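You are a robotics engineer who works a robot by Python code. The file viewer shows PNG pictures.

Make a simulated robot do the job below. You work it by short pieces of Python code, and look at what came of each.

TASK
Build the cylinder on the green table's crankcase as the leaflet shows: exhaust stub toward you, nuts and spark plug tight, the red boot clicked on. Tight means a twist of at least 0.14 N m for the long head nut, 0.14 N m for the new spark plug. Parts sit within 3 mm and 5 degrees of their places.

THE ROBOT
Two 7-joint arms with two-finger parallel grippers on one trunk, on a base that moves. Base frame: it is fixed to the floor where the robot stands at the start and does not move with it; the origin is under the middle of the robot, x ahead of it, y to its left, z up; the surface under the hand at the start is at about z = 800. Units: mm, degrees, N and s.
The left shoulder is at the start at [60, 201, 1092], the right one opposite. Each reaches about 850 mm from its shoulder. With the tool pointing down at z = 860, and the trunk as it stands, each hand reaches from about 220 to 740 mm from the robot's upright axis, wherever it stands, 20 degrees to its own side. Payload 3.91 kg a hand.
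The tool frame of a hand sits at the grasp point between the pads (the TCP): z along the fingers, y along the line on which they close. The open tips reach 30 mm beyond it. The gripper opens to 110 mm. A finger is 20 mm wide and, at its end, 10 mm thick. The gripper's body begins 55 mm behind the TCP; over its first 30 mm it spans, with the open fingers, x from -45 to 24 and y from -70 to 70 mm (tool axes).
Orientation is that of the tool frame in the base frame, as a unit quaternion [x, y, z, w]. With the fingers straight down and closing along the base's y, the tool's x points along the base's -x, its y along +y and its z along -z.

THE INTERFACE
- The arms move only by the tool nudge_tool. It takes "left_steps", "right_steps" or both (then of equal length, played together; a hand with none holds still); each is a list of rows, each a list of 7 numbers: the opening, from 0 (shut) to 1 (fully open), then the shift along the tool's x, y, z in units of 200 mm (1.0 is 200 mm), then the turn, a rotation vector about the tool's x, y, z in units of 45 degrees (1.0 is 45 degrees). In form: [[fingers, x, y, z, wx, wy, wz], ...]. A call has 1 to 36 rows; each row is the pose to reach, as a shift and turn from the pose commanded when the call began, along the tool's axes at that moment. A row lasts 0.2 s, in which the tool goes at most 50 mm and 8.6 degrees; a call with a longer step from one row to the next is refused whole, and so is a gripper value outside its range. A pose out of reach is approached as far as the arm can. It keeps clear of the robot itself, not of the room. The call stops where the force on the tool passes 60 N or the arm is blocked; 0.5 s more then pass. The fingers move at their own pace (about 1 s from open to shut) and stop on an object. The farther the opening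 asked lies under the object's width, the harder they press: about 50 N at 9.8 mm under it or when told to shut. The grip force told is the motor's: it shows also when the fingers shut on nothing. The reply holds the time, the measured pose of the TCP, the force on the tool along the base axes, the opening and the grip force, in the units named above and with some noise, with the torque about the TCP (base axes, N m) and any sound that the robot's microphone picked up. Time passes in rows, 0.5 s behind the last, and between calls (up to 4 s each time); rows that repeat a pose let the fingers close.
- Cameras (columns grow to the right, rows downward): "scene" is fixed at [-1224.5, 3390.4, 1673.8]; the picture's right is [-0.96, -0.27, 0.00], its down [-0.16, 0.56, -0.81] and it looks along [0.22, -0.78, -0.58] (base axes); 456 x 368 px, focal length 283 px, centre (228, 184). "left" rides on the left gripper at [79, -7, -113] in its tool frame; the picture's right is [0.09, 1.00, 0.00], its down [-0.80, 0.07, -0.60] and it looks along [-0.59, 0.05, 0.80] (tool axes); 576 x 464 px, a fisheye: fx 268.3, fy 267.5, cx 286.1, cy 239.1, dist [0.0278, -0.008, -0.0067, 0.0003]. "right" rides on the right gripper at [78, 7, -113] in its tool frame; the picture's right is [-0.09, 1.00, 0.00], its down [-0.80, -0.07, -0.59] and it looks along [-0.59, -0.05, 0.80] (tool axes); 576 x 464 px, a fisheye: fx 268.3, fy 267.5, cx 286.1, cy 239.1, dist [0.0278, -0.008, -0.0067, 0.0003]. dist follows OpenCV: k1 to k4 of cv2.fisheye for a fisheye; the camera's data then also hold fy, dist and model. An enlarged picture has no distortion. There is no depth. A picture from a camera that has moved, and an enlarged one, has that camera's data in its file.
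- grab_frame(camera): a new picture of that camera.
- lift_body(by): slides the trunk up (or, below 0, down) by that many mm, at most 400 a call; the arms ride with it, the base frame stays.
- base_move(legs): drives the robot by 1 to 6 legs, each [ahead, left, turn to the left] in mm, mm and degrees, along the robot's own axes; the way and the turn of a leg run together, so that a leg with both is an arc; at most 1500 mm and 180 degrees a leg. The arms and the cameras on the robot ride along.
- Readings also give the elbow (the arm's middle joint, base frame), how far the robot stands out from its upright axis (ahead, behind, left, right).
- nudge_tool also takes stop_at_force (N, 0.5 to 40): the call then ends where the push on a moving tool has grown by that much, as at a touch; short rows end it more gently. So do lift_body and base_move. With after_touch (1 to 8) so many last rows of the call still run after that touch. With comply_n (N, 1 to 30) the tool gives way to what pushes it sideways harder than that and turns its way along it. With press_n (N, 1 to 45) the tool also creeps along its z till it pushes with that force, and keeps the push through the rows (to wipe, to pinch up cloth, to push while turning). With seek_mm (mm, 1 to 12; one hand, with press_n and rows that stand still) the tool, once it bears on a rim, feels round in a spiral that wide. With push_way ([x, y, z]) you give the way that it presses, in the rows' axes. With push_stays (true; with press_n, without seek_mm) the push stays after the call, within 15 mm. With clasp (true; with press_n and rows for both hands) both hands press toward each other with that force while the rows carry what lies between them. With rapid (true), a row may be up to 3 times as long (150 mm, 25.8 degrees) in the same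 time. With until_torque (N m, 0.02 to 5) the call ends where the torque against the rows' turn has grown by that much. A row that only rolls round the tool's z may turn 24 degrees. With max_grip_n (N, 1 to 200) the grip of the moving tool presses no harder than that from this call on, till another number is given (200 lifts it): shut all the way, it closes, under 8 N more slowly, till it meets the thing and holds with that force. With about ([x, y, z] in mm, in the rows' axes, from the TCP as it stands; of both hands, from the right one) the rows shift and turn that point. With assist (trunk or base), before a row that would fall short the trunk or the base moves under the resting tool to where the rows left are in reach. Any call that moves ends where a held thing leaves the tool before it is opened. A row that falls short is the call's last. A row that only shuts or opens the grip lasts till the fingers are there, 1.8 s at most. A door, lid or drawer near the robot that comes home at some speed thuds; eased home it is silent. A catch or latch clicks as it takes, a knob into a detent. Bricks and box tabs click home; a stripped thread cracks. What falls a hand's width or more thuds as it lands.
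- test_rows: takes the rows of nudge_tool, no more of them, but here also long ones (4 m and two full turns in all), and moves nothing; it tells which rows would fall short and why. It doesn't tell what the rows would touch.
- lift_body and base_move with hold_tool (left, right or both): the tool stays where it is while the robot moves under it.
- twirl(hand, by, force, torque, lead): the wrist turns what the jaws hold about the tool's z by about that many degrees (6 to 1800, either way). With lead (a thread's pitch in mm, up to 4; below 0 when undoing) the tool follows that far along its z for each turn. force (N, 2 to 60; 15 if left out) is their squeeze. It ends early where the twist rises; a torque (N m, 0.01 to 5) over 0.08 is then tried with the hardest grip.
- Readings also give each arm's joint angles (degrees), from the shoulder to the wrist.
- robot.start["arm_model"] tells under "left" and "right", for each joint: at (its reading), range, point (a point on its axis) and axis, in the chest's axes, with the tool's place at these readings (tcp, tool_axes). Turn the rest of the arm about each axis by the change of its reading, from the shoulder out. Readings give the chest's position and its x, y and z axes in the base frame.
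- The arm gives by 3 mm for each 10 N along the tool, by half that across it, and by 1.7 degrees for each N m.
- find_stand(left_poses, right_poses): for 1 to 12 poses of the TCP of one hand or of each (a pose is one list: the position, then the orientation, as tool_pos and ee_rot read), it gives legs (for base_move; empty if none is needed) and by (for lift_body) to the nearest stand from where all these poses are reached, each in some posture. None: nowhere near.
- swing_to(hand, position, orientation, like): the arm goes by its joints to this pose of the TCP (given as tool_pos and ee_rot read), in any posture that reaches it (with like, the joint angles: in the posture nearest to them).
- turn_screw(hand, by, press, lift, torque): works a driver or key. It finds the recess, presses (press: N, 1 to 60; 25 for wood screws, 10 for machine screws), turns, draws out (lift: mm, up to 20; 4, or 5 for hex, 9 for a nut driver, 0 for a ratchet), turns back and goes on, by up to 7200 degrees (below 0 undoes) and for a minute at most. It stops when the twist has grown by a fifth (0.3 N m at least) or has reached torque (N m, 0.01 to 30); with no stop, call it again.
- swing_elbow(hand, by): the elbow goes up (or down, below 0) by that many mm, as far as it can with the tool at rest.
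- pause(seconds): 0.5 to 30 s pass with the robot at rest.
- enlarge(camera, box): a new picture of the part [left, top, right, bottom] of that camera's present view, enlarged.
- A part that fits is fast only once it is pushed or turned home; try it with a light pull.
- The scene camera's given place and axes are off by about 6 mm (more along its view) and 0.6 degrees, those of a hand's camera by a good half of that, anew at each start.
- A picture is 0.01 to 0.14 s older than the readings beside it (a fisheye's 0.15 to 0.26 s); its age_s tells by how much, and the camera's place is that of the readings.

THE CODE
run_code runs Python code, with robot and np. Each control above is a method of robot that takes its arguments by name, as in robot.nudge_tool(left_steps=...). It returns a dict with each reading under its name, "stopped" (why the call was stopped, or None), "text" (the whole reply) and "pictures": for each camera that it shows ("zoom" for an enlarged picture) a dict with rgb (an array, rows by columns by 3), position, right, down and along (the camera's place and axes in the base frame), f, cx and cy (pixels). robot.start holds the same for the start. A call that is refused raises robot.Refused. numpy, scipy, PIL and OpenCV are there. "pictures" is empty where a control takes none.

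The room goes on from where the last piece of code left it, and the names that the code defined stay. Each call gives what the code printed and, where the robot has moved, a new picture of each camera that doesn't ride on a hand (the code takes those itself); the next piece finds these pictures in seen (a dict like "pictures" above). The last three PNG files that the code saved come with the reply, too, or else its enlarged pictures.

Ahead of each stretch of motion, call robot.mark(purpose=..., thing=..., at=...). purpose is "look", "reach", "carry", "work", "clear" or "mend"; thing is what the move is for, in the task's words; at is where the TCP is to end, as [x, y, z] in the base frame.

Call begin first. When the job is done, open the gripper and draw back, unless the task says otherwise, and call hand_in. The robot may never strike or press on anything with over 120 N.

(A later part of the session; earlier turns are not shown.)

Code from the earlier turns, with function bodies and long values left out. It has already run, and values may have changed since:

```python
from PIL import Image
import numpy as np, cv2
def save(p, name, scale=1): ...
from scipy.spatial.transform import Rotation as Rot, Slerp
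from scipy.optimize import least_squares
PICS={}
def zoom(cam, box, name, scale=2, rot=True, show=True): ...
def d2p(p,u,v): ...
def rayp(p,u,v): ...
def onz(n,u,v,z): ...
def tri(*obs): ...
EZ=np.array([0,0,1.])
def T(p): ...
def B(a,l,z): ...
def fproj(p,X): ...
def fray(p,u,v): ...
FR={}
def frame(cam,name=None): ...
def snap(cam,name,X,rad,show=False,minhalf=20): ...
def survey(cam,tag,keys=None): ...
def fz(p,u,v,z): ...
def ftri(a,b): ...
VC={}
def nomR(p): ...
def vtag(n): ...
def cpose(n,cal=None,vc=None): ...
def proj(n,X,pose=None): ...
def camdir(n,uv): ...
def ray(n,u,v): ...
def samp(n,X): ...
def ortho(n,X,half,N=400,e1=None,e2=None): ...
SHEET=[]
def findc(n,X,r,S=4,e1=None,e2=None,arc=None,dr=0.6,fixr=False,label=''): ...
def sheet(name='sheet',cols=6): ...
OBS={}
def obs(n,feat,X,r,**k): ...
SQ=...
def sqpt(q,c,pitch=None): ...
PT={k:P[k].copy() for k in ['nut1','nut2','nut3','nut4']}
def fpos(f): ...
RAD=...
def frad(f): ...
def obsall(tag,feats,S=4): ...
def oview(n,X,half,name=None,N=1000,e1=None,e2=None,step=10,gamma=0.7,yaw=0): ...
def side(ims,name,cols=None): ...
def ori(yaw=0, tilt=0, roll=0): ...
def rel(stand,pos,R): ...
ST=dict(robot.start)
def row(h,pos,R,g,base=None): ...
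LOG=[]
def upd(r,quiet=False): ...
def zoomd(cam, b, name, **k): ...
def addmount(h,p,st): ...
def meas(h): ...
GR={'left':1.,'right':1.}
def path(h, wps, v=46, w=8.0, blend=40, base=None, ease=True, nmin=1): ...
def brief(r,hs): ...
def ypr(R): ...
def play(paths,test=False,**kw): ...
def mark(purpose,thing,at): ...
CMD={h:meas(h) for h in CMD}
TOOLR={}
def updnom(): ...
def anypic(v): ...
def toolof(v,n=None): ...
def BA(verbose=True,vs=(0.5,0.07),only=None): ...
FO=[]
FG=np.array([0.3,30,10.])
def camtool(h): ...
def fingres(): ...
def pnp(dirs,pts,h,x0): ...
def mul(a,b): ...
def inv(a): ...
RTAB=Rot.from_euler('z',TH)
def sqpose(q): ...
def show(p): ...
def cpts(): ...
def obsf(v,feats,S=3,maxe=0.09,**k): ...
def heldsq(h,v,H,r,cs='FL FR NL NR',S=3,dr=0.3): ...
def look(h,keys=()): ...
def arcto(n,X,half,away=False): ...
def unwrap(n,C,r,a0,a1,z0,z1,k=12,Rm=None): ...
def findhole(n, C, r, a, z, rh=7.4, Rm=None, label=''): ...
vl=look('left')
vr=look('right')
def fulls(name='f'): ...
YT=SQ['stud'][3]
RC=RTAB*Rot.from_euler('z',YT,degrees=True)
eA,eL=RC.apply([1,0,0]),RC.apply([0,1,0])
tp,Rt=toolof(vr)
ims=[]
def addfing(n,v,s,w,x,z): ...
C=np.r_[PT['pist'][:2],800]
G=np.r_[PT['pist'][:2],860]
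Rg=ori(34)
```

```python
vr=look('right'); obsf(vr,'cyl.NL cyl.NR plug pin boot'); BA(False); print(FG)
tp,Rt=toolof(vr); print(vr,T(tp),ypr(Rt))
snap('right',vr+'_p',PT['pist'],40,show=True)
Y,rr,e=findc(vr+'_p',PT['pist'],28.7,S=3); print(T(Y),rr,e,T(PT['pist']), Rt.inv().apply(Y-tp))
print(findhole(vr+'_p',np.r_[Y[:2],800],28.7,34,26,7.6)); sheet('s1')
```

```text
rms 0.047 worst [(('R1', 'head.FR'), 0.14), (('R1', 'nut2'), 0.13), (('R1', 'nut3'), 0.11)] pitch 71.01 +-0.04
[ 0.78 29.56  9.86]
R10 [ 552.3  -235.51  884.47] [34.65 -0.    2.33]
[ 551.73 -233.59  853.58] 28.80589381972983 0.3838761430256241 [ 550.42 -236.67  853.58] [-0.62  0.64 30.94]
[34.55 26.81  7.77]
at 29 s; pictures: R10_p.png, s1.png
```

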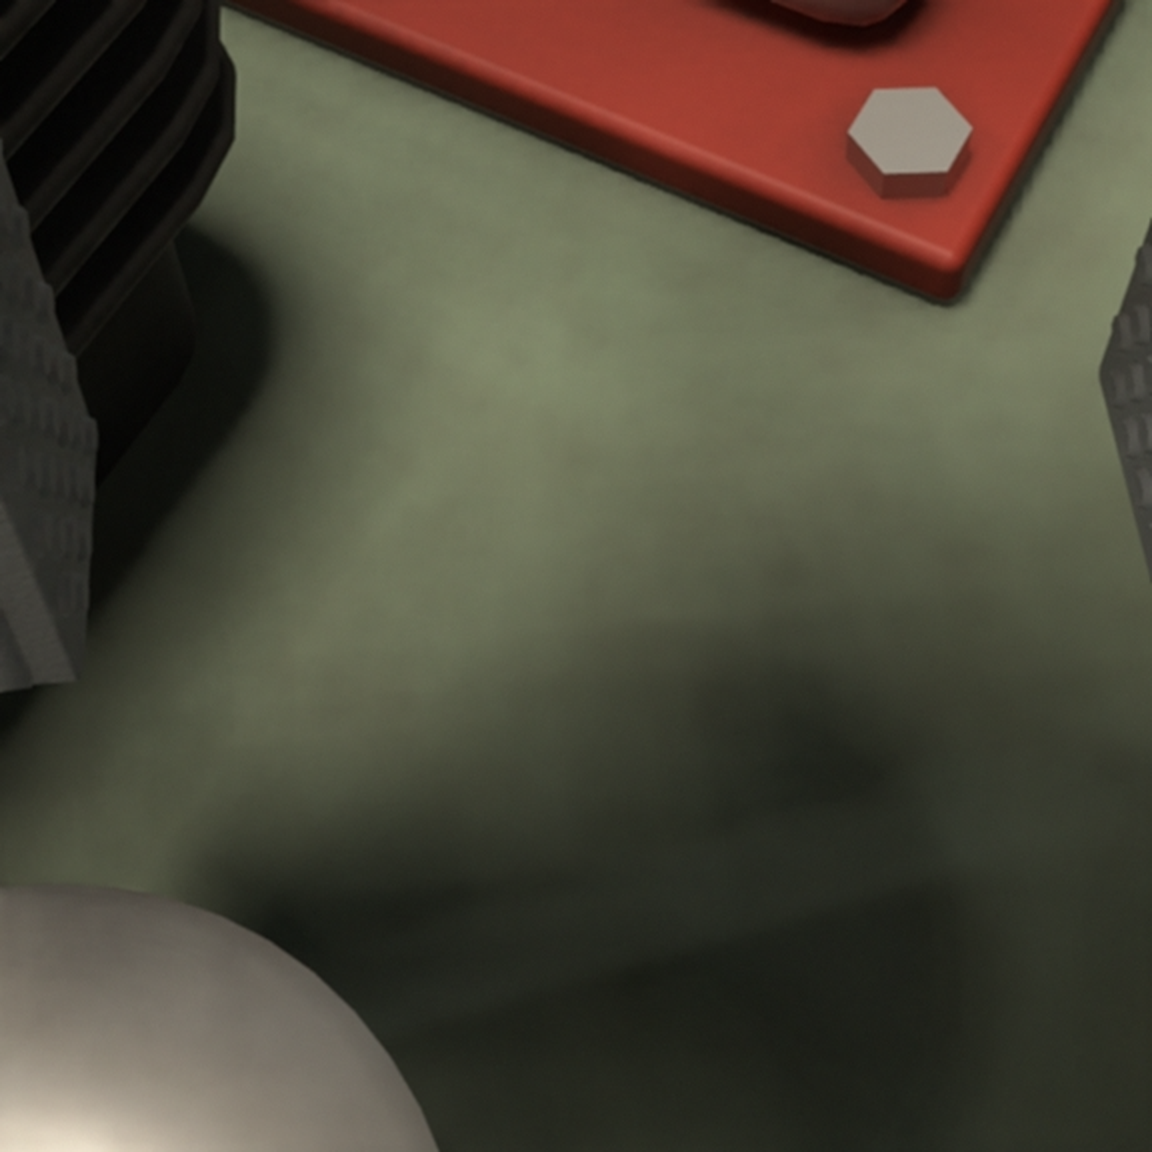

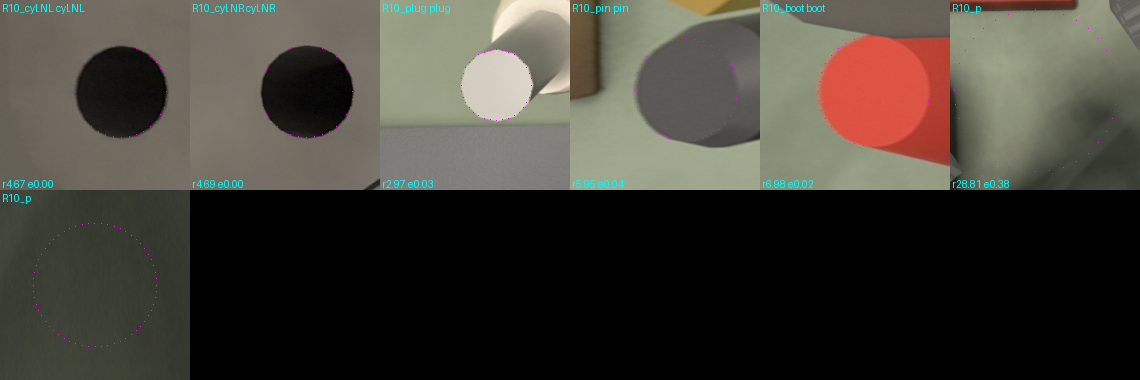

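```python
frame('right','fr'); frame('left'); snap('left','tmp',B(520,-230,850),130,show=True)
print(LOG[-1]['text'])
CMDold=toolof('R9'); print([ (T(p),g) for p,R_,g in path('right',[(G,Rg,None)],v=28,base=CMDold)], GR)
```

```text
time_s: 27.6
left_tool_pos: [541.9, -161.5, 1029.4]
left_ee_rot: [0.606, 0.685, -0.27, 0.302]
left_force: [-0.1, 0.0, -0.2]
left_moment: [0.04, 0.04, 0.03]
left_grip_width: 110.2
left_finger_force: 0.0
left_joint angles: [32.3, 7.7, 20.6, 130.4, 53.8, 25.4, -112.6]
left_elbow: [381.1, 148.5, 1397.8]
right_tool_pos: [424.1, -425.5, 883.2]
right_ee_rot: [-0.111, 0.994, 0.022, -0.005]
right_force: [1.4, -0.4, -0.5]
right_moment: [0.02, 0.01, 0.0]
right_grip_width: 73.8
right_finger_force: 2.6
right_joint angles: [1.3, 48.3, 17.5, 100.4, -43.6, 47.9, -1.7]
right_elbow: [201.9, -484.7, 1301.0]
right joints allow a turn about the tool's z of: [250.0, -190.0]
trunk travel left (down, up): [-536.0, 54.0]
robot x, y, heading: [107.1, -74.8, -34.5]
stands out: [526.0, 287.0, 408.0, 355.0]
chest position: [108.1, -75.0, 1089.5]
chest axes: [[0.8221, -0.5693, -0.002], [0.5693, 0.8221, -0.0004], [0.0019, -0.0008, 1.0]]
stops so far: 1, the hardest at 63 N
stopped in row 6 (right hand): the force on the tool passed its limit at 63 N (the readings are from after the stop); the commanded pose is now the measured one
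[(array([ 550.57, -236.34,  923.91]), 0.0), (array([ 550.46, -236.41,  903.58]), 0.0), (array([ 550.34, -236.5 ,  881.79]), 0.0), (array([ 550.26, -236.55,  867.26]), 0.0), (array([ 550.22, -236.58,  860.  ]), 0.0)] {'left': 1.0, 'right': 0.0}
at 29 s; pictures: fr.png, tmp.png
```

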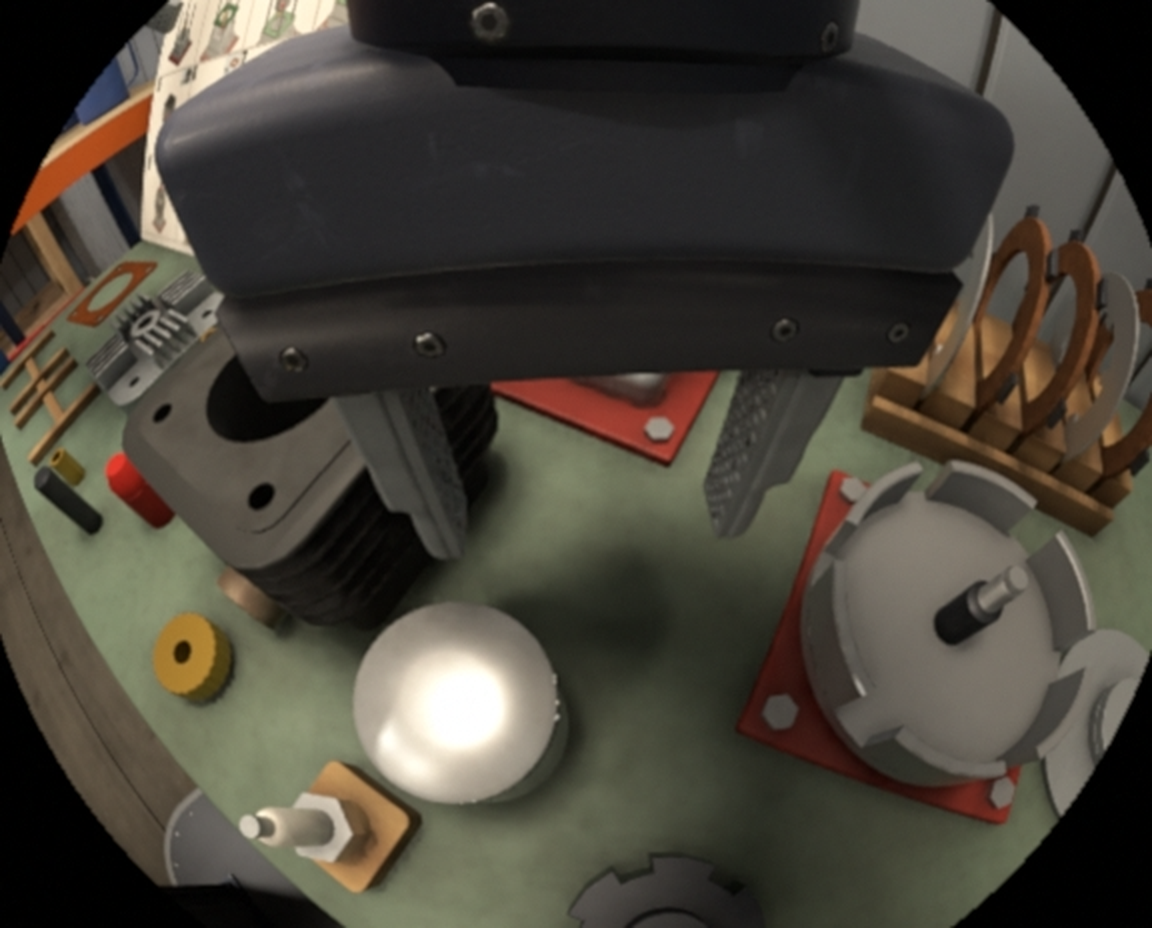

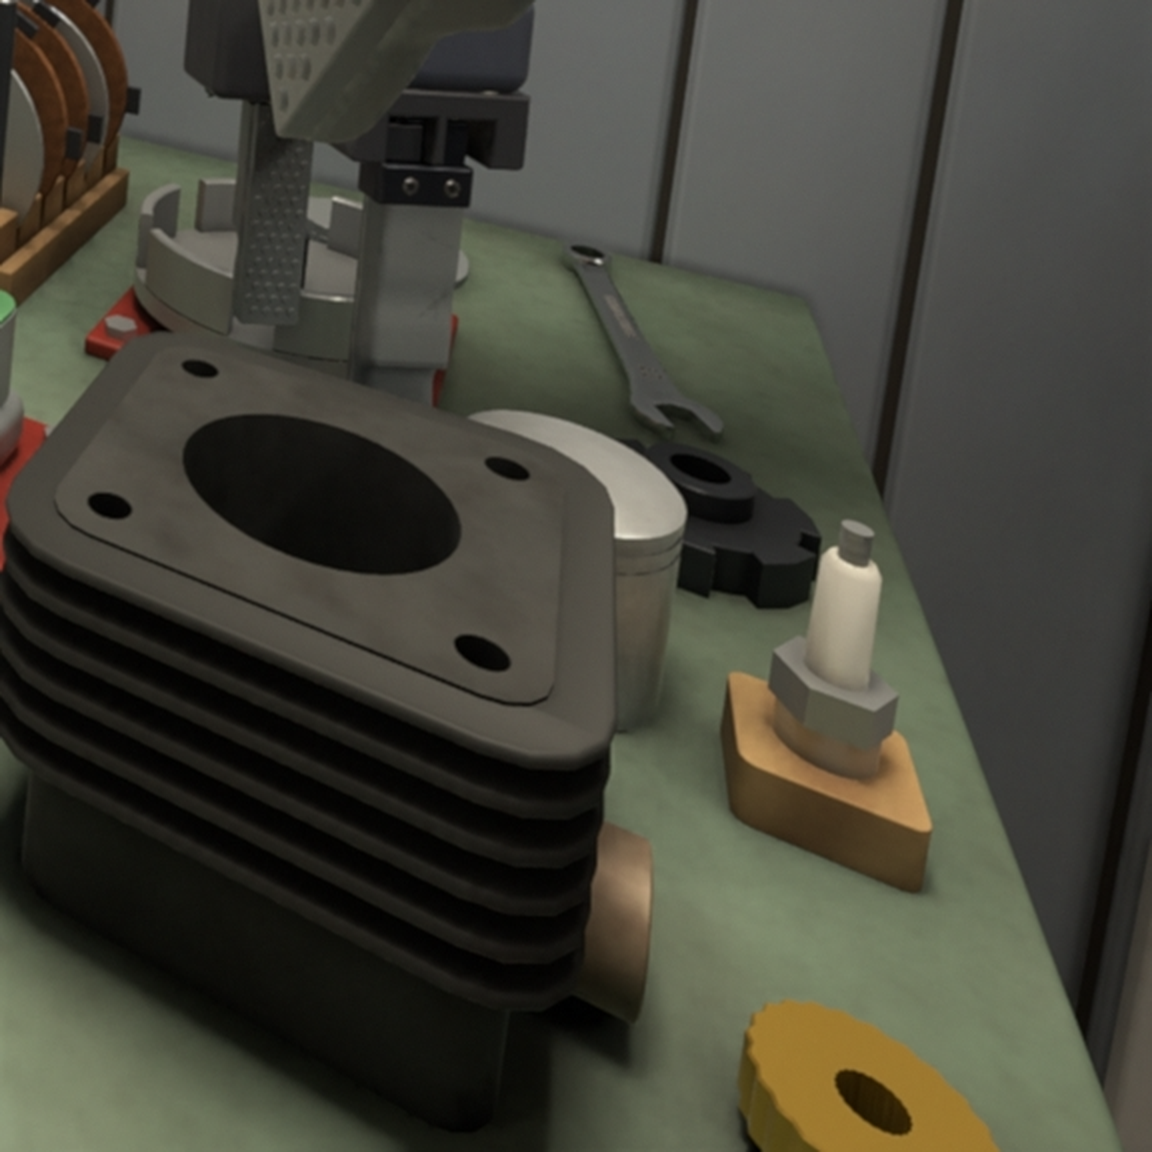

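```python
o,d=fray(FR['right'],576-457/2,464-703/2); X=o+d*(853.6-o[2])/d[2]; print(T(X))
snap('right',vr+'_p',X-[0,0,10],42,show=True)
Y,rr,e=findc(vr+'_p',X,28.7,S=5); print(T(Y),rr,e); PIS=Y
vl=look('left'); obsf(vl,'cyl.FL cyl.FR cyl.NL cyl.NR nut2 boot plug'); BA(False)
snap('left',vl+'_p',PIS-[0,0,25],42,show=True)
C=np.r_[PIS[:2],PIS[2]-54]
ims=[Image.fromarray((255*(np.clip(unwrap(n,C,28.7,-90,270,-5,62,k=7)[0],0,255)/255)**.7).astype(np.uint8)) for n in (vr+'_p',vl+'_p')]
side(ims,'o1',cols=1); SHEET.clear()
```

```text
[ 487.8  -234.77  853.6 ]
[ 486.06 -229.5   853.6 ] 28.530990008260023 0.029894761152416294
rms 0.047 worst [(('R1', 'head.FR'), 0.13), (('R1', 'nut2'), 0.13), (('R1', 'nut1'), 0.11)] pitch 70.99 +-0.04
at 29 s; pictures: R10_p.png, L11_p.png, o1.png
```

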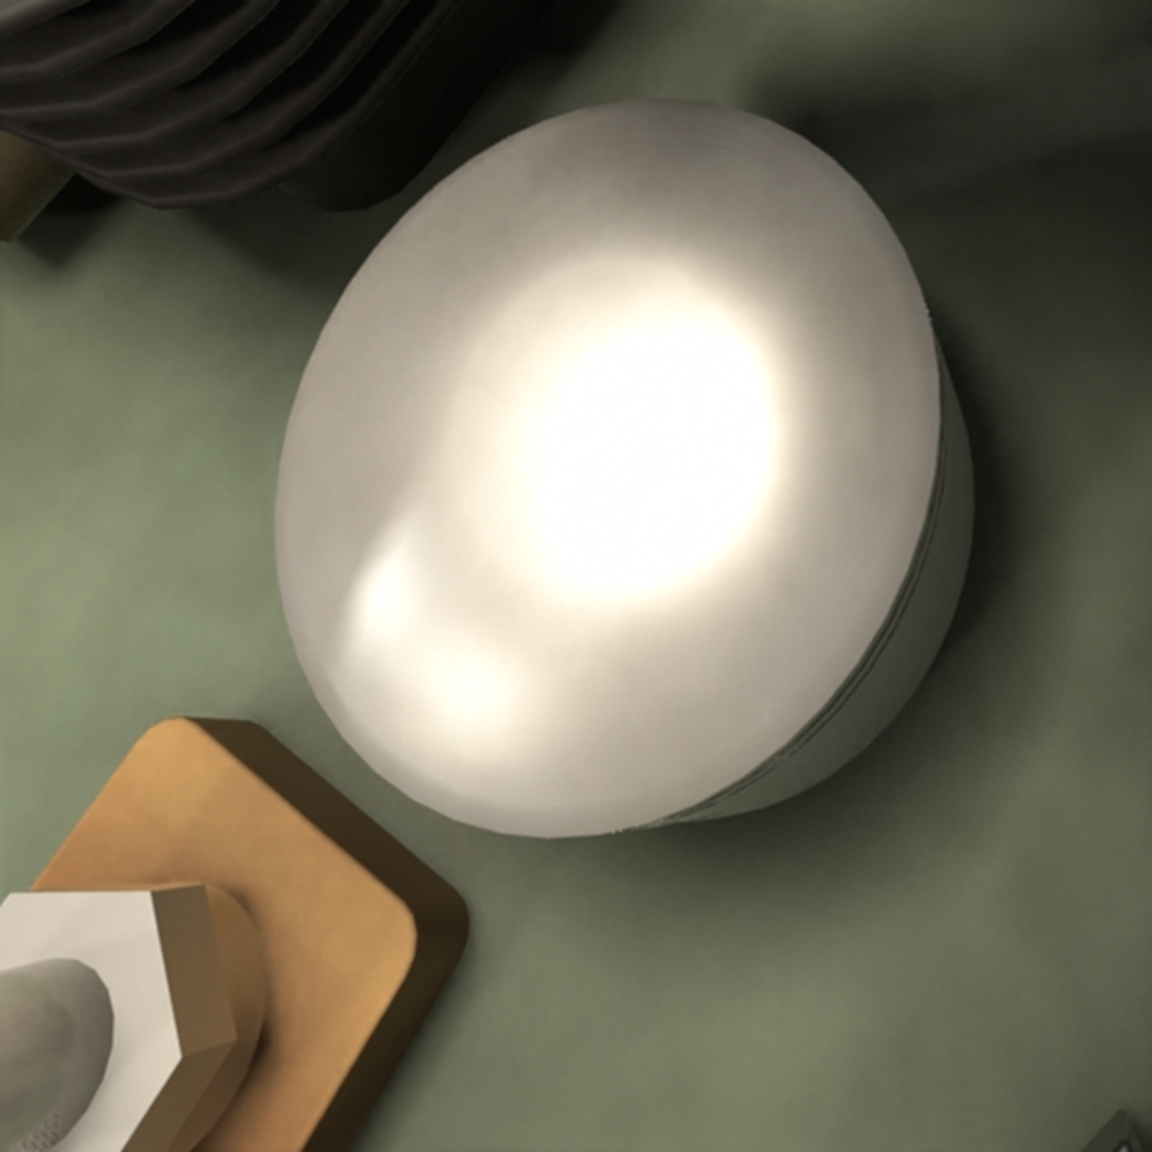

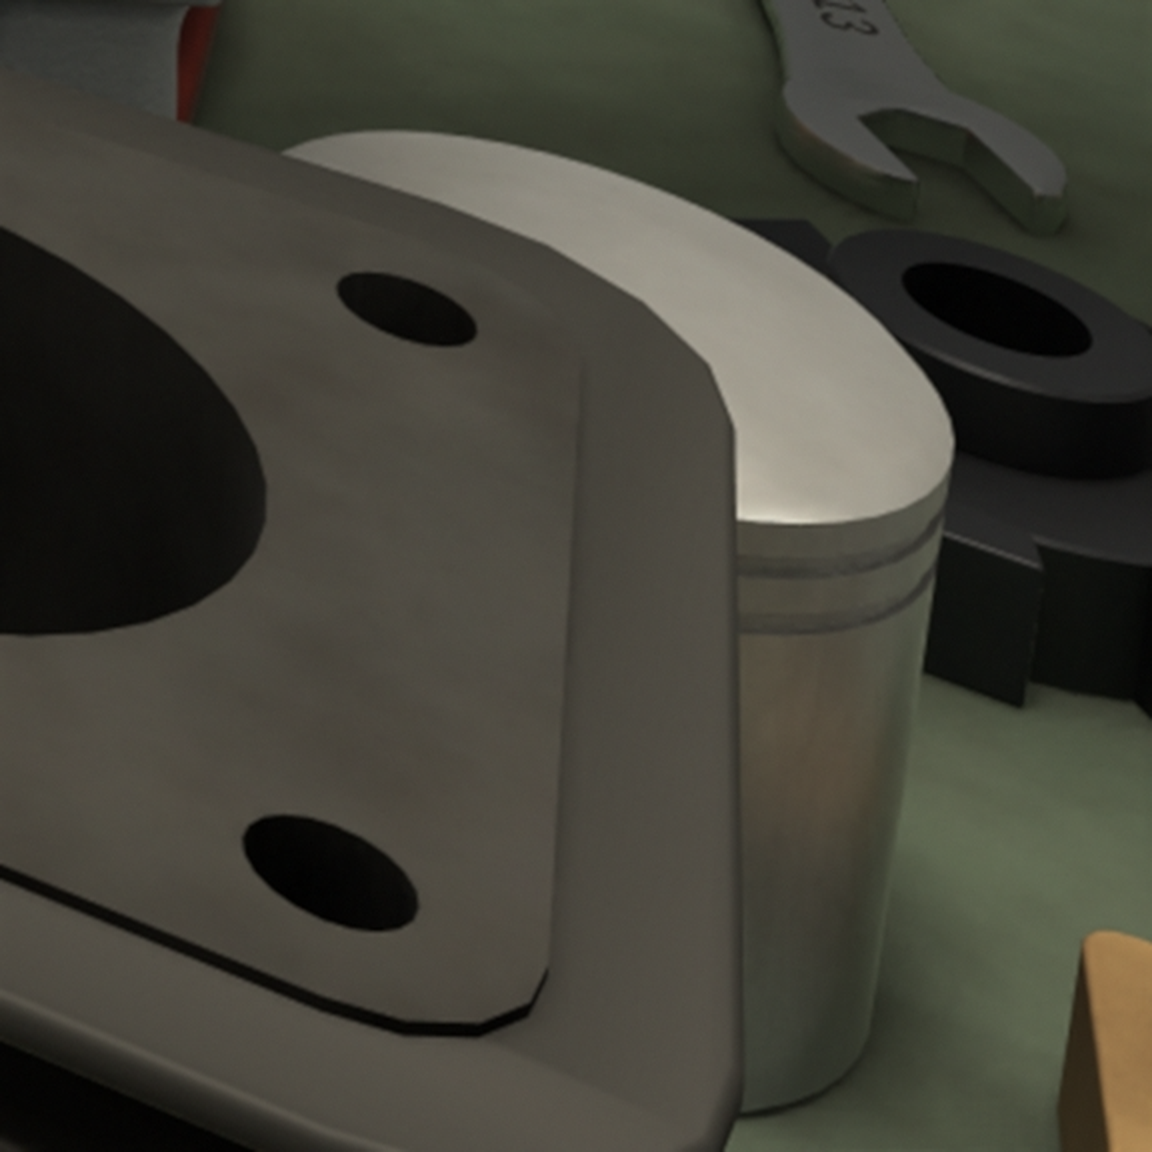

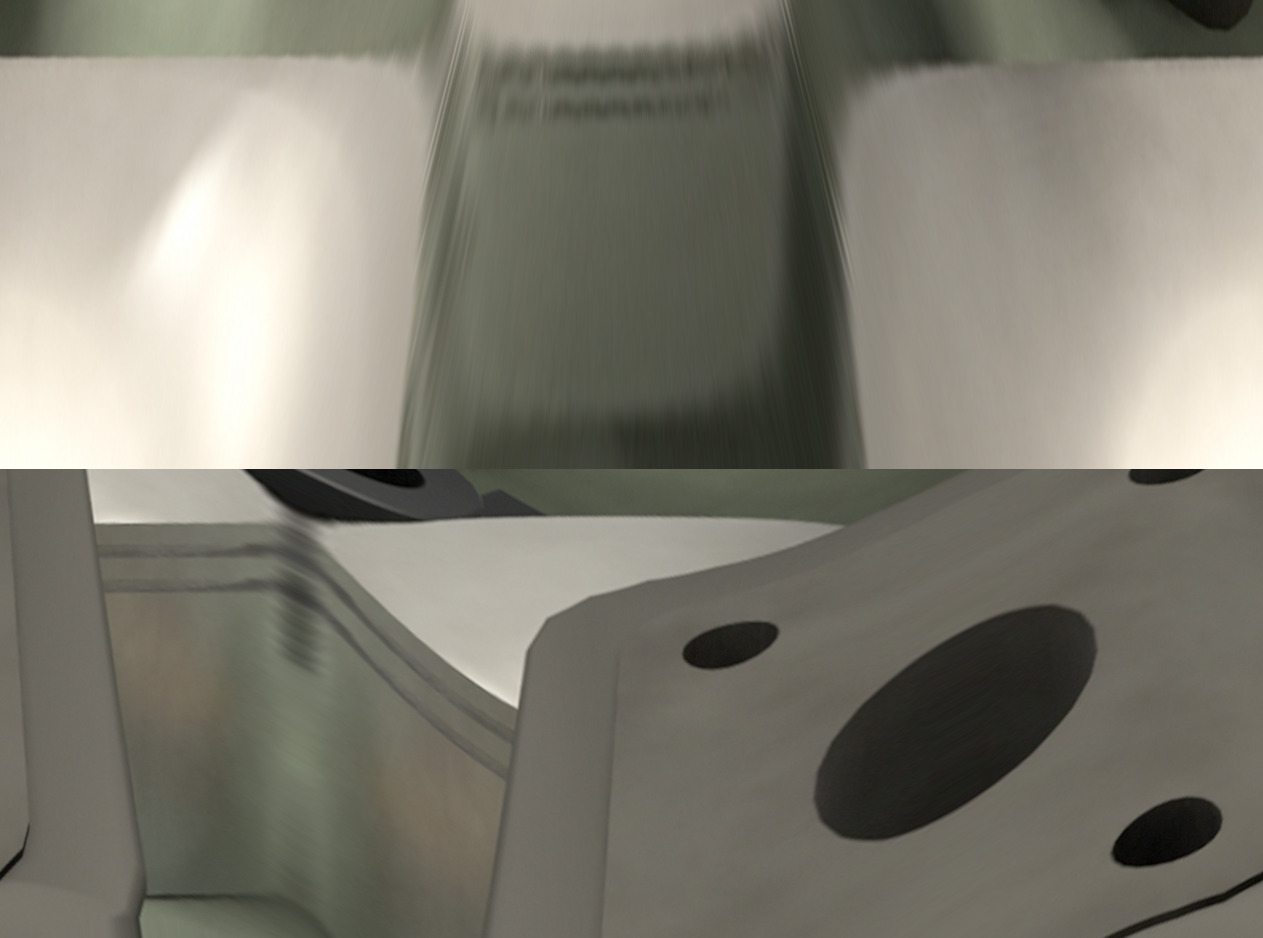

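```python
CMD['right']=toolof(vr); tp,Rt=CMD['right']; GR['right']=73.8/110
G=np.r_[PIS[:2],915]
mark('mend','piston',G)
r=play({'right':path('right',[(tp+B(-8,-3,50),ori(36),None),(G+[0,0,20],ori(38),84),(G,None,None)],v=24,blend=25)})
```

```text
t 30.6 stopped: None
  right T [ 485.2  -229.77  916.1 ] ypr [37.74  0.28 -0.5 ] F [-0.02 -0.76  0.1 ] M [-0.    0.01  0.04] w 83.8 gf 0.1
  >> ["right joints allow a turn about the tool's z of: [260.0, -190.0]", 'stops so far: 1, the hardest at 63 N']
at 31 s; pictures: scene
```

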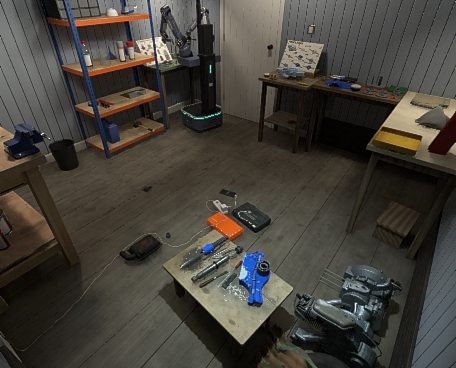

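```python
vr=look('right'); frame('right','fr'); obsf(vr,'plug pin boot nut4 nut3'); 
PT['pist2']=PIS.copy(); RAD['pist2']=28.6; obsf(vr,'pist2'); obs('R10_p','pist2',PIS,28.6); BA(only=['pist2','stud'])
tp,Rt=toolof(vr); print(vr,T(tp),ypr(Rt))
PIS=PT['pist2']; print(findhole(vr+'_pist2',PIS-[0,0,54],28.6,24,26.5,7.6)); sheet('s1')
```

```text
dropped nut3 4.29 0.28
dropped pist2 28.33 0.03
rms 0.046 worst [(('R1', 'head.FR'), 0.13), (('R1', 'nut2'), 0.13), (('R1', 'nut1'), 0.11)] pitch 71.00 +-0.04
calL [-2.28  2.61  4.52 -0.01  0.16 -0.01] [0.12 0.27 0.3  0.03 0.03 0.03]
calR [ 2.26 -0.01  0.    0.07  0.31 -0.58] [0.12 0.27 0.35 0.03 0.03 0.03]
view corr rms [0.76 0.86 0.8  0.07 0.05 0.04]
stud [ 685.19 -166.28  976.18    0.91] [0.22 0.15 0.34 0.04]
pist2 [ 485.93 -229.51  853.6 ] [11.88 28.52 95.11]
R12 [ 485.63 -229.35  915.95] [37.81  0.17 -0.45]
[29.61 26.76  7.58]
at 31 s; pictures: fr.png, s1.png
```

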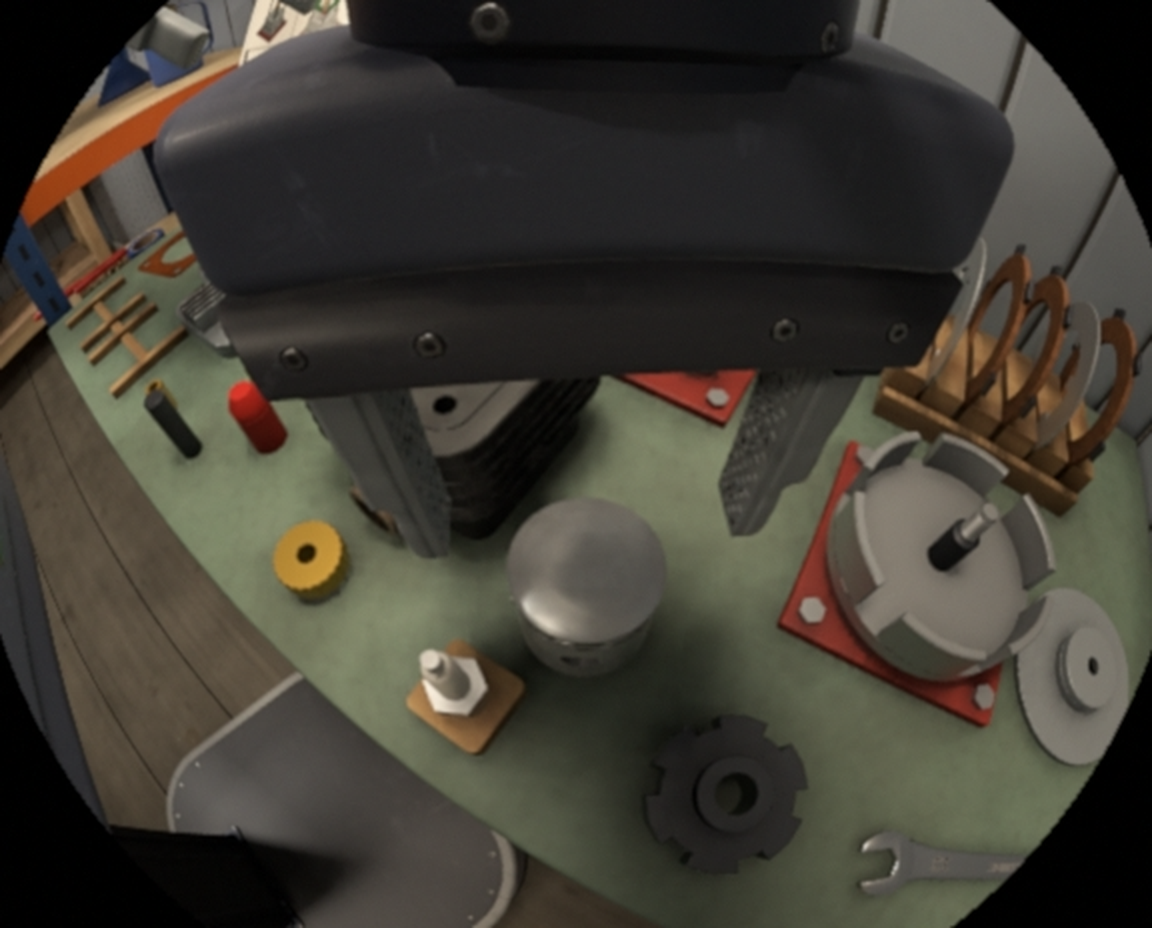

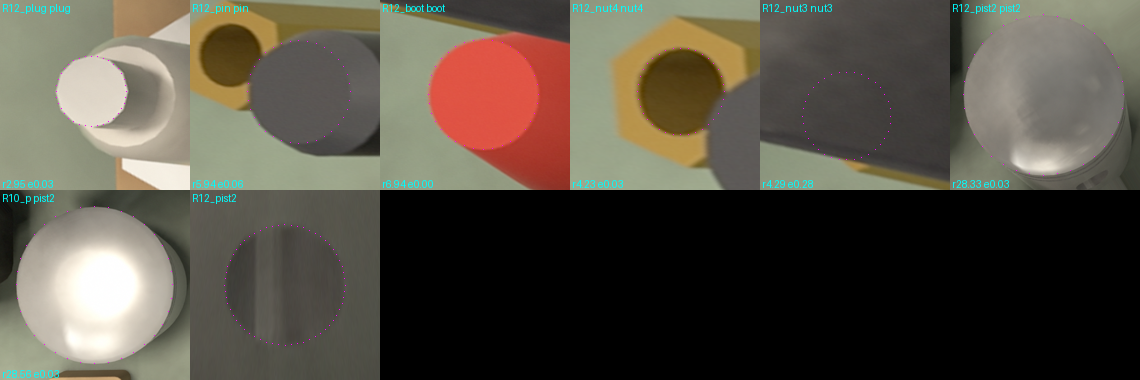

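```python
obs(vr+'_pist2','pist2',PIS,28.5); SHEET.clear()
CMD['right']=toolof(vr)
G=np.r_[PIS[:2],860]; Rg=ori(35)
mark('reach','piston',G)
r=play({'right':path('right',[(G,Rg,78)],v=5,ease=False)},stop_at_force=8)
if not r['stopped']: r=play({'right':[(G,Rg,0.)]},max_grip_n=35)
```

```text
t 33.7 stopped: None
  right T [ 485.45 -231.72  859.3 ] ypr [34.86 -0.21  0.14] F [-0.69  0.91  0.1 ] M [-0.01 -0.01  0.02] w 77.6 gf 0.1
  >> ["right joints allow a turn about the tool's z of: [260.0, -200.0]", 'stops so far: 1, the hardest at 63 N']
t 35.1 stopped: None
  right T [ 485.76 -228.47  859.3 ] ypr [34.86 -0.23  0.03] F [-0.84  0.74  1.1 ] M [-0.04  0.02  0.01] w 56.1 gf 32.9
  >> ["right joints allow a turn about the tool's z of: [260.0, -200.0]", 'stops so far: 1, the hardest at 63 N']
at 35 s; pictures: scene
```

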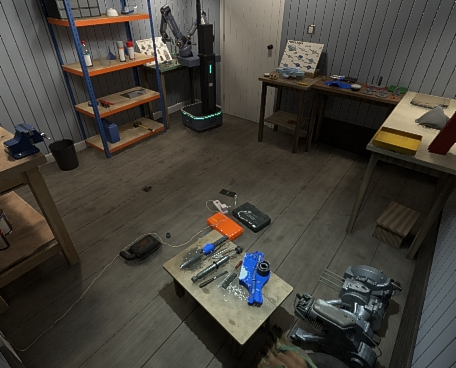

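```python
BA.__defaults__=(True,(0.85,0.06),None)
vr=look('right'); obsf(vr,'plug pin boot'); BA(False)
tp,Rt=toolof(vr); print(vr,T(tp),ypr(Rt))
snap('right',vr+'_p',PIS-[0,0,12],44)
Y,rr,e=findc(vr+'_p',PIS,28.55,S=3); print(T(Y),rr,e)
hq=findhole(vr+'_p',Y-[0,0,54],rr,29.6,26.5,7.6); print(hq); RPIS=rr
WP=(Y,RTAB*Rot.from_euler('z',hq[0],degrees=True))   # frame at the rim's centre, hole along its -x
HP=mul(inv((tp,Rt)),WP); print(HP[0]); sheet('s1')
q=SQ['stud'].copy(); q[2]=916+54; q[3]+=90
tg,Rg=mul(sqpose(q),inv(HP)); print(T(tg),ypr(Rg))
CMD['right']=(tp,CMD['right'][1])
pth=path('right',[(tp+B(0,-8,110),None,None),(B(590,-225,1062),ori(75),None),(np.r_[tg[:2],1065],Rg,None),(np.r_[tg[:2],1030],Rg,None)],v=36,blend=45,ease=True)
pth+=path('right',[(tg,Rg,None)],v=12,base=pth[-1][:2],ease=False)
play({'right':pth},test=True)
```

```text
rms 0.045 worst [(('R1', 'head.FR'), 0.14), (('R1', 'nut2'), 0.12), (('R1', 'nut3'), 0.11)] pitch 70.98 +-0.05
R13 [ 485.99 -229.53  858.83] [35.   -0.35  0.14]
[ 485.86 -229.53  853.6 ] 28.469307503984066 0.05841534060417608
[29.06 26.1   7.63]
[0.08 0.07 5.23]
[ 685.28 -166.21  975.23] [96.82 -0.35  0.14]
20 rows: every row is in reach
at 35 s; pictures: scene, s1.png
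```

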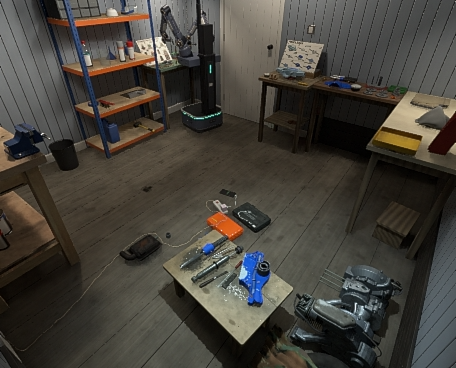

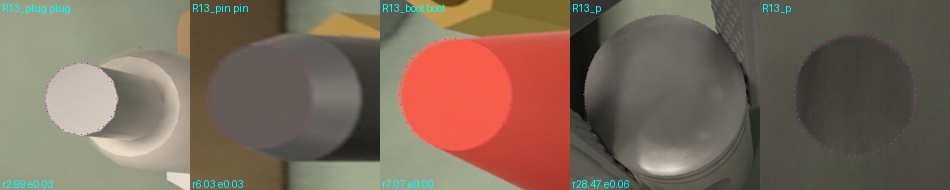

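```python
print([tuple(np.round(T(p[0])).astype(int).tolist()) for p in pth])
mark('carry','piston',tg-[0,0,44])
r=play({'right':pth}); print(T(r['right_elbow']))
```

```text
[(486, -231, 872), (486, -232, 899), (486, -235, 933), (492, -236, 962), (505, -235, 985), (524, -233, 1003), (544, -231, 1020), (563, -228, 1038), (584, -223, 1053), (609, -212, 1061), (637, -196, 1063), (666, -178, 1064), (684, -167, 1057), (685, -166, 1040), (685, -166, 1030), (685, -166, 1019), (685, -166, 1008), (685, -166, 997), (685, -166, 986), (685, -166, 975)]
t 39.6 stopped: None
  right T [ 684.29 -164.87  974.2 ] ypr [97.05 -0.29  0.37] F [-0.32  1.06 -2.6 ] M [-0.04  0.    0.03] w 56.1 gf 32.8
  >> ["right joints allow a turn about the tool's z of: [280.0, -110.0]", 'stops so far: 1, the hardest at 63 N']
[ 425.08 -320.93 1249.4 ]
at 40 s; pictures: scene
```

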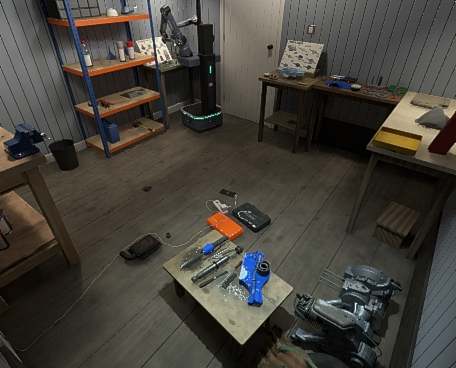

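```python
vr=look('right'); vl=look('left'); fulls()
obsf(vr,'stud.NR stud.FR cyl.FR cyl.NR cyl.FL plug'); obsf(vl,'cyl.FL cyl.FR cyl.NL cyl.NR nut2 boot plug'); BA(only=['stud'])
tp,Rt=toolof(vr); print(vr,T(tp),ypr(Rt)); W=mul((tp,Rt),HP); print('piston',show(W))
snap('right',vr+'_p',W[0]-[0,0,12],44)
Y,rr,e=findc(vr+'_p',W[0],28.5,S=3); print(T(Y),rr,e); print(findhole(vr+'_p',Y-[0,0,54],rr,91,26.3,7.6)); sheet('s1')
snap('left',vl+'_p',B(685,-166,925),55,show=True)
```

```text
dropped stud.NR 3.18 0.14
rms 0.044 worst [(('R1', 'head.FR'), 0.14), (('R1', 'nut2'), 0.13), (('R1', 'nut3'), 0.11)] pitch 70.97 +-0.05
calL [-2.16  2.53  4.67 -0.02  0.13  0.03] [0.13 0.28 0.35 0.02 0.03 0.03]
calR [ 2.31 -0.03  0.22  0.06  0.29 -0.56] [0.11 0.28 0.41 0.03 0.03 0.03]
view corr rms [0.74 0.86 0.83 0.06 0.04 0.04]
stud [ 685.08 -166.34  976.2     0.87] [0.24 0.19 0.39 0.04]
R14 [ 684.8  -165.98  974.49] [97.11 -0.25  0.32]
piston ALz [ 684.71 -166.09  969.26]  rot(A,L,z) [ 0.21  0.09 91.16]
[ 684.73 -166.13  969.26] 28.550616137590414 0.08808208828909159
[90.97 26.27  7.6 ]
at 40 s; pictures: f.png, s1.png, L15_p.png
```

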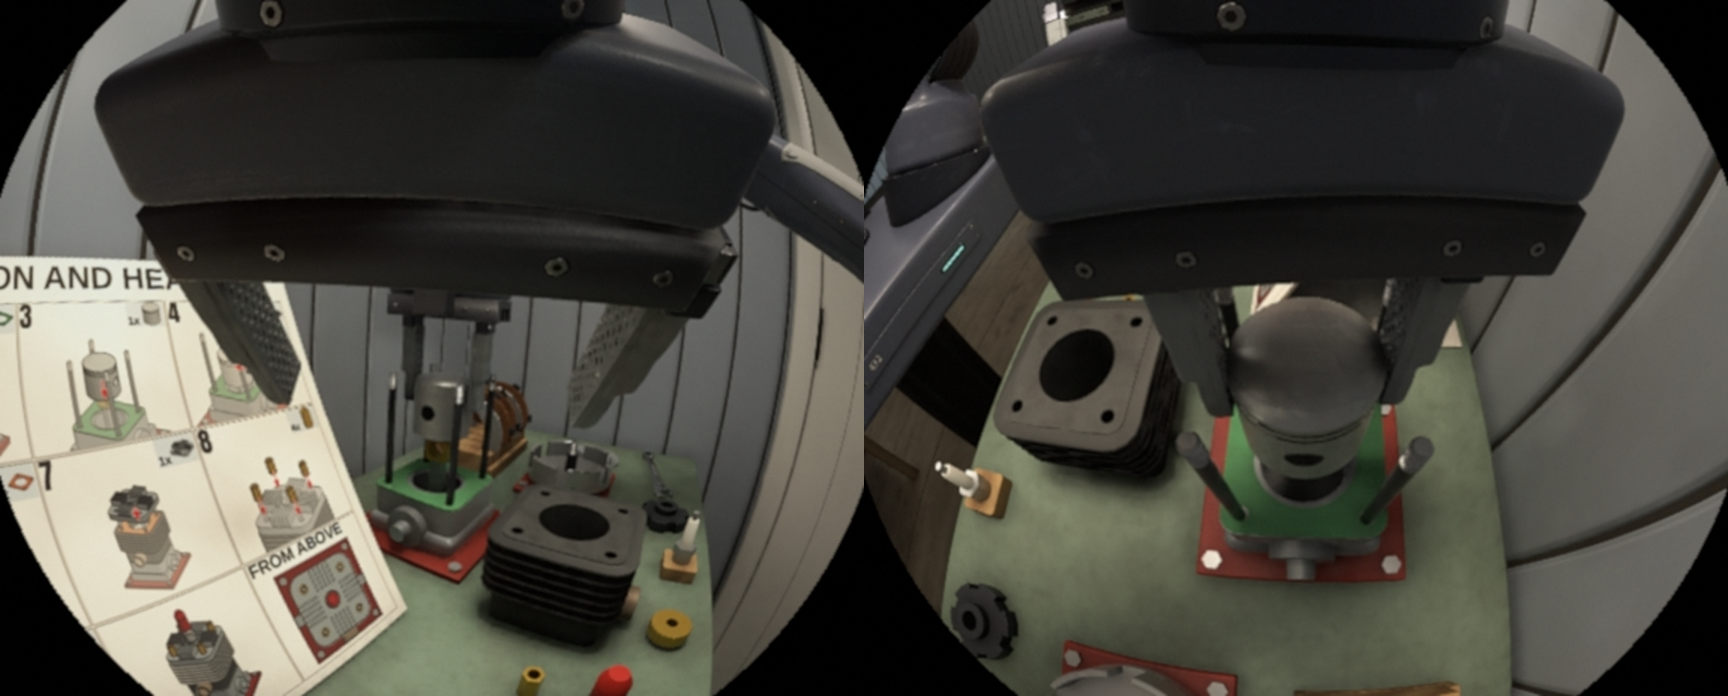

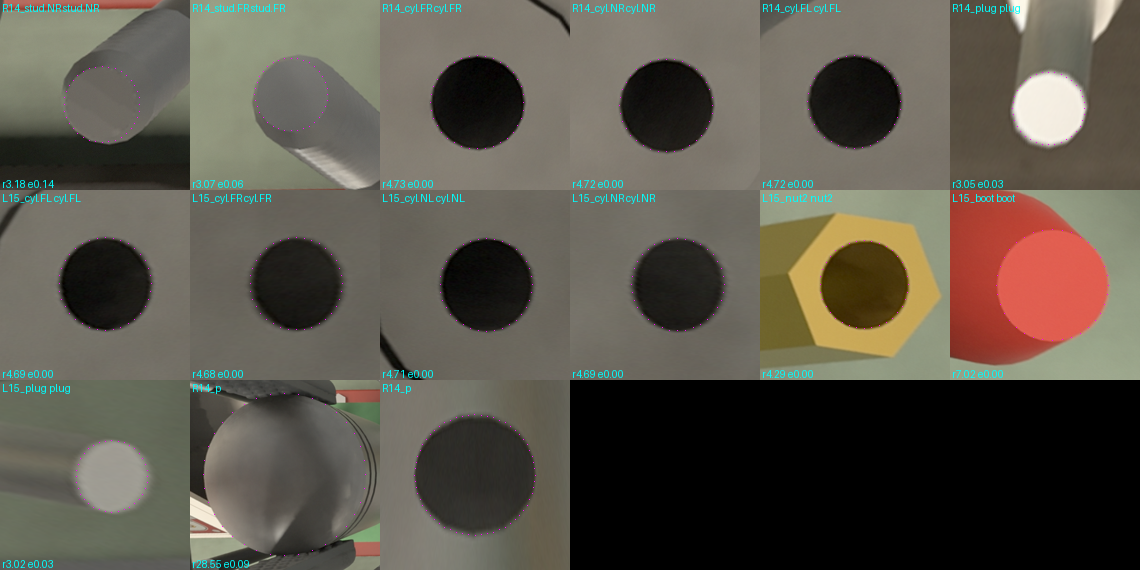

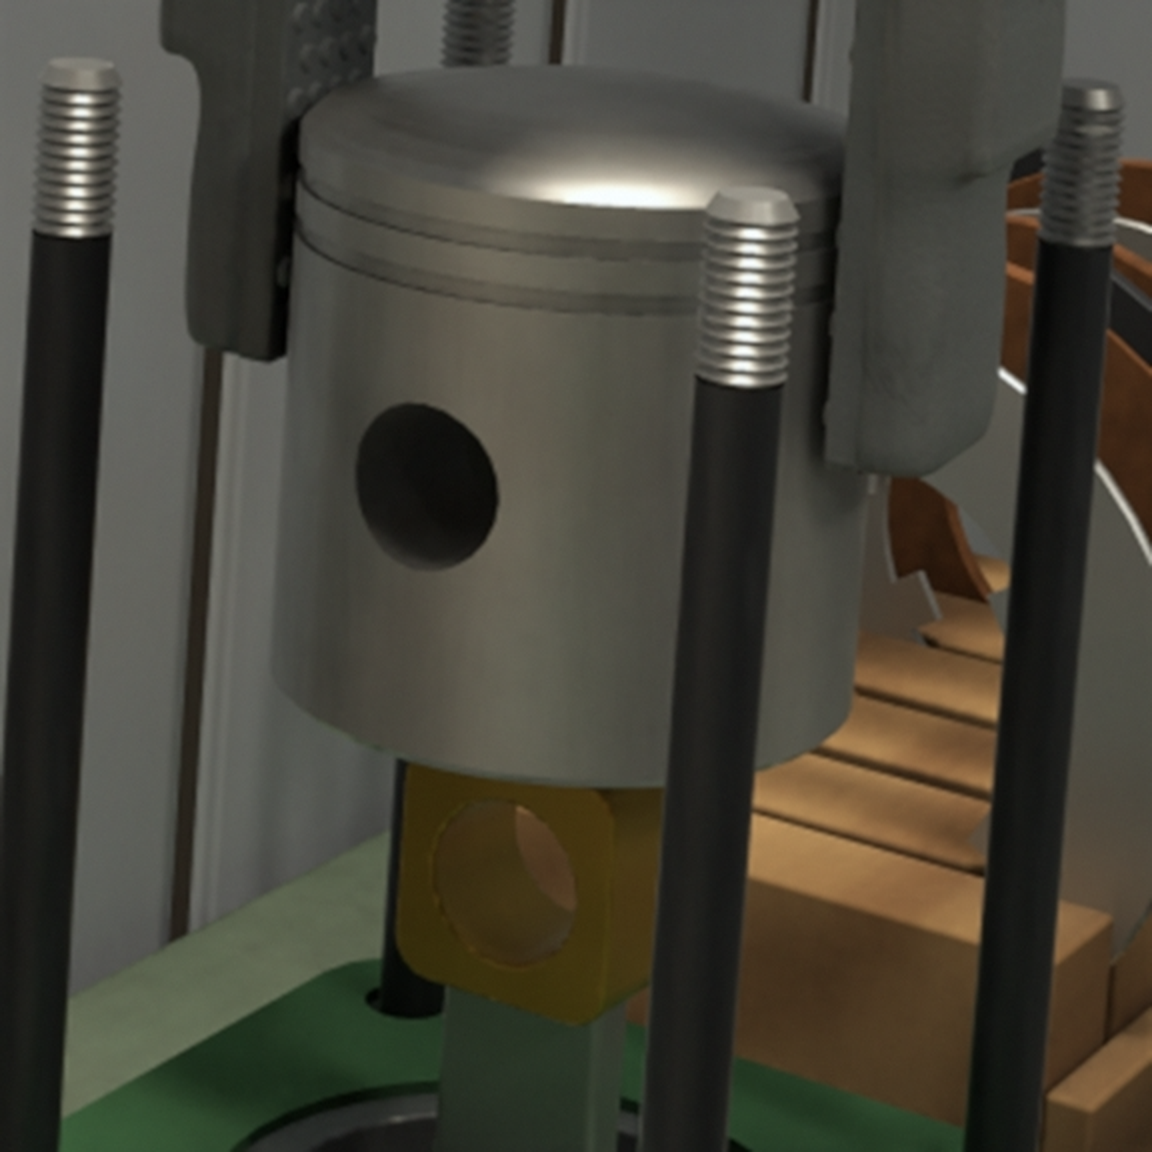

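```python
CMD['right']=(tp,Rt)
p1=tp+B(0.35,-0.25,-3); p2=p1-[0,0,43]
r=play({'right':path('right',[(p1,Rt,None),(p2,Rt,None)],v=3,ease=False,blend=1)},stop_at_force=7)
```

```text
t 41.0 stopped: stopped in row 5 (right hand): the force on the tool changed by as much as was asked; the commanded pose now lies on the row's line, as far along as the tool got
  right T [ 685.2  -166.33  968.5 ] ypr [97.05 -0.27  0.21] F [-0.26 -0.43 -0.9 ] M [ 0.01 -0.02  0.  ] w 56.1 gf 32.8
  >> ["right joints allow a turn about the tool's z of: [280.0, -110.0]", 'stops so far: 1, the hardest at 63 N', "stopped in row 5 (right hand): the force on the tool changed by as much as was asked; the commanded pose now lies on the row's line, as far along as the tool got"]
at 41 s; pictures: scene
```

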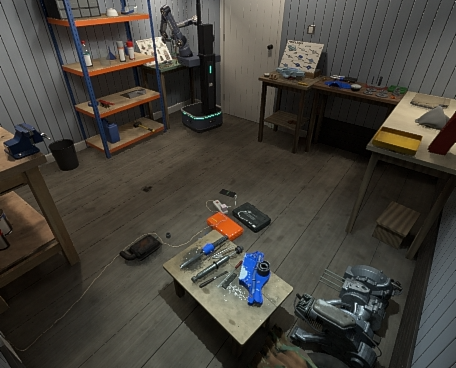

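```python
def loc(v):
    # place one view against the known features, without the full adjustment
    ks=[k for k in OBS if k[0]==v]
    def f(x):
        VC[v]=x.copy(); r=[x[:3]/.85,x[3:]/.06]; tp,Rt=toolof(v)
        for t in TOOLR[v]: r+=[(tp-t[0])/.85,np.degrees((Rt*t[1].inv()).as_rotvec())/.08]
        for k in ks:
            o,Rm=cpose(OBS[k][0]); D=(fpos(k[1])-o)@Rm; r.append(np.cross(D,OBS[k][1])/np.hypot(np.linalg.norm(D)*1.2e-4,.05))
        return np.concatenate(r)
    s=least_squares(f,np.zeros(6),loss='soft_l1',f_scale=2.5); f(s.x); tp,Rt=toolof(v)
    print(v,'n',len(ks),'maxres %.1f'%np.abs(s.fun).max(),'TCP',T(tp),ypr(Rt)); return tp,Rt
def pistcheck():
    global vr,vl,tp,Rt,W
    vr=look('right'); vl=look('left')
    obsf(vr,'stud.NR stud.FR cyl.FR cyl.NR cyl.FL plug'); obsf(vl,'cyl.FL cyl.FR cyl.NL cyl.NR nut2 boot plug'); loc(vl); tp,Rt=loc(vr); SHEET.clear()
    W=mul((tp,Rt),HP); print('piston',show(W))
    snap('right',vr+'_p',W[0]-[0,0,12],44)
    Y,rr,e=findc(vr+'_p',W[0],28.5,S=3); print(T(Y),rr,e); print(findhole(vr+'_p',Y-[0,0,54],28.5,91,26.3,7.6))
    snap('left',vl+'_p',W[0]-[0,0,38],48,show=True); print(findhole(vl+'_p',Y-[0,0,54],28.5,271,26.3,7.6)); sheet('s1')
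pistcheck(); print(SQ['stud'])
C=B(*SQ['stud'][:2],0)
side([oview(n,C+[0,0,909.7],15,N=450,step=4,yaw=YT) for n in ['R0_deck','L1_deck','L6_eye']],'o1')
```

```text
L17 n 7 maxres 1.3 TCP [ 563.78   54.15 1029.78] [-60.94  47.78  -0.27]
R16 n 6 maxres 1.4 TCP [ 686.03 -165.45  968.87] [97.13 -0.22  0.34]
piston ALz [ 685.95 -165.56  963.63]  rot(A,L,z) [ 0.25  0.08 91.19]
[ 685.93 -165.54  963.63] 28.58619093063365 0.09548220328797363
[90.99 26.03  7.61]
[271.27  26.34   7.66]
[ 685.08 -166.34  976.2     0.87]
at 41 s; pictures: L17_p.png, s1.png, o1.png
```

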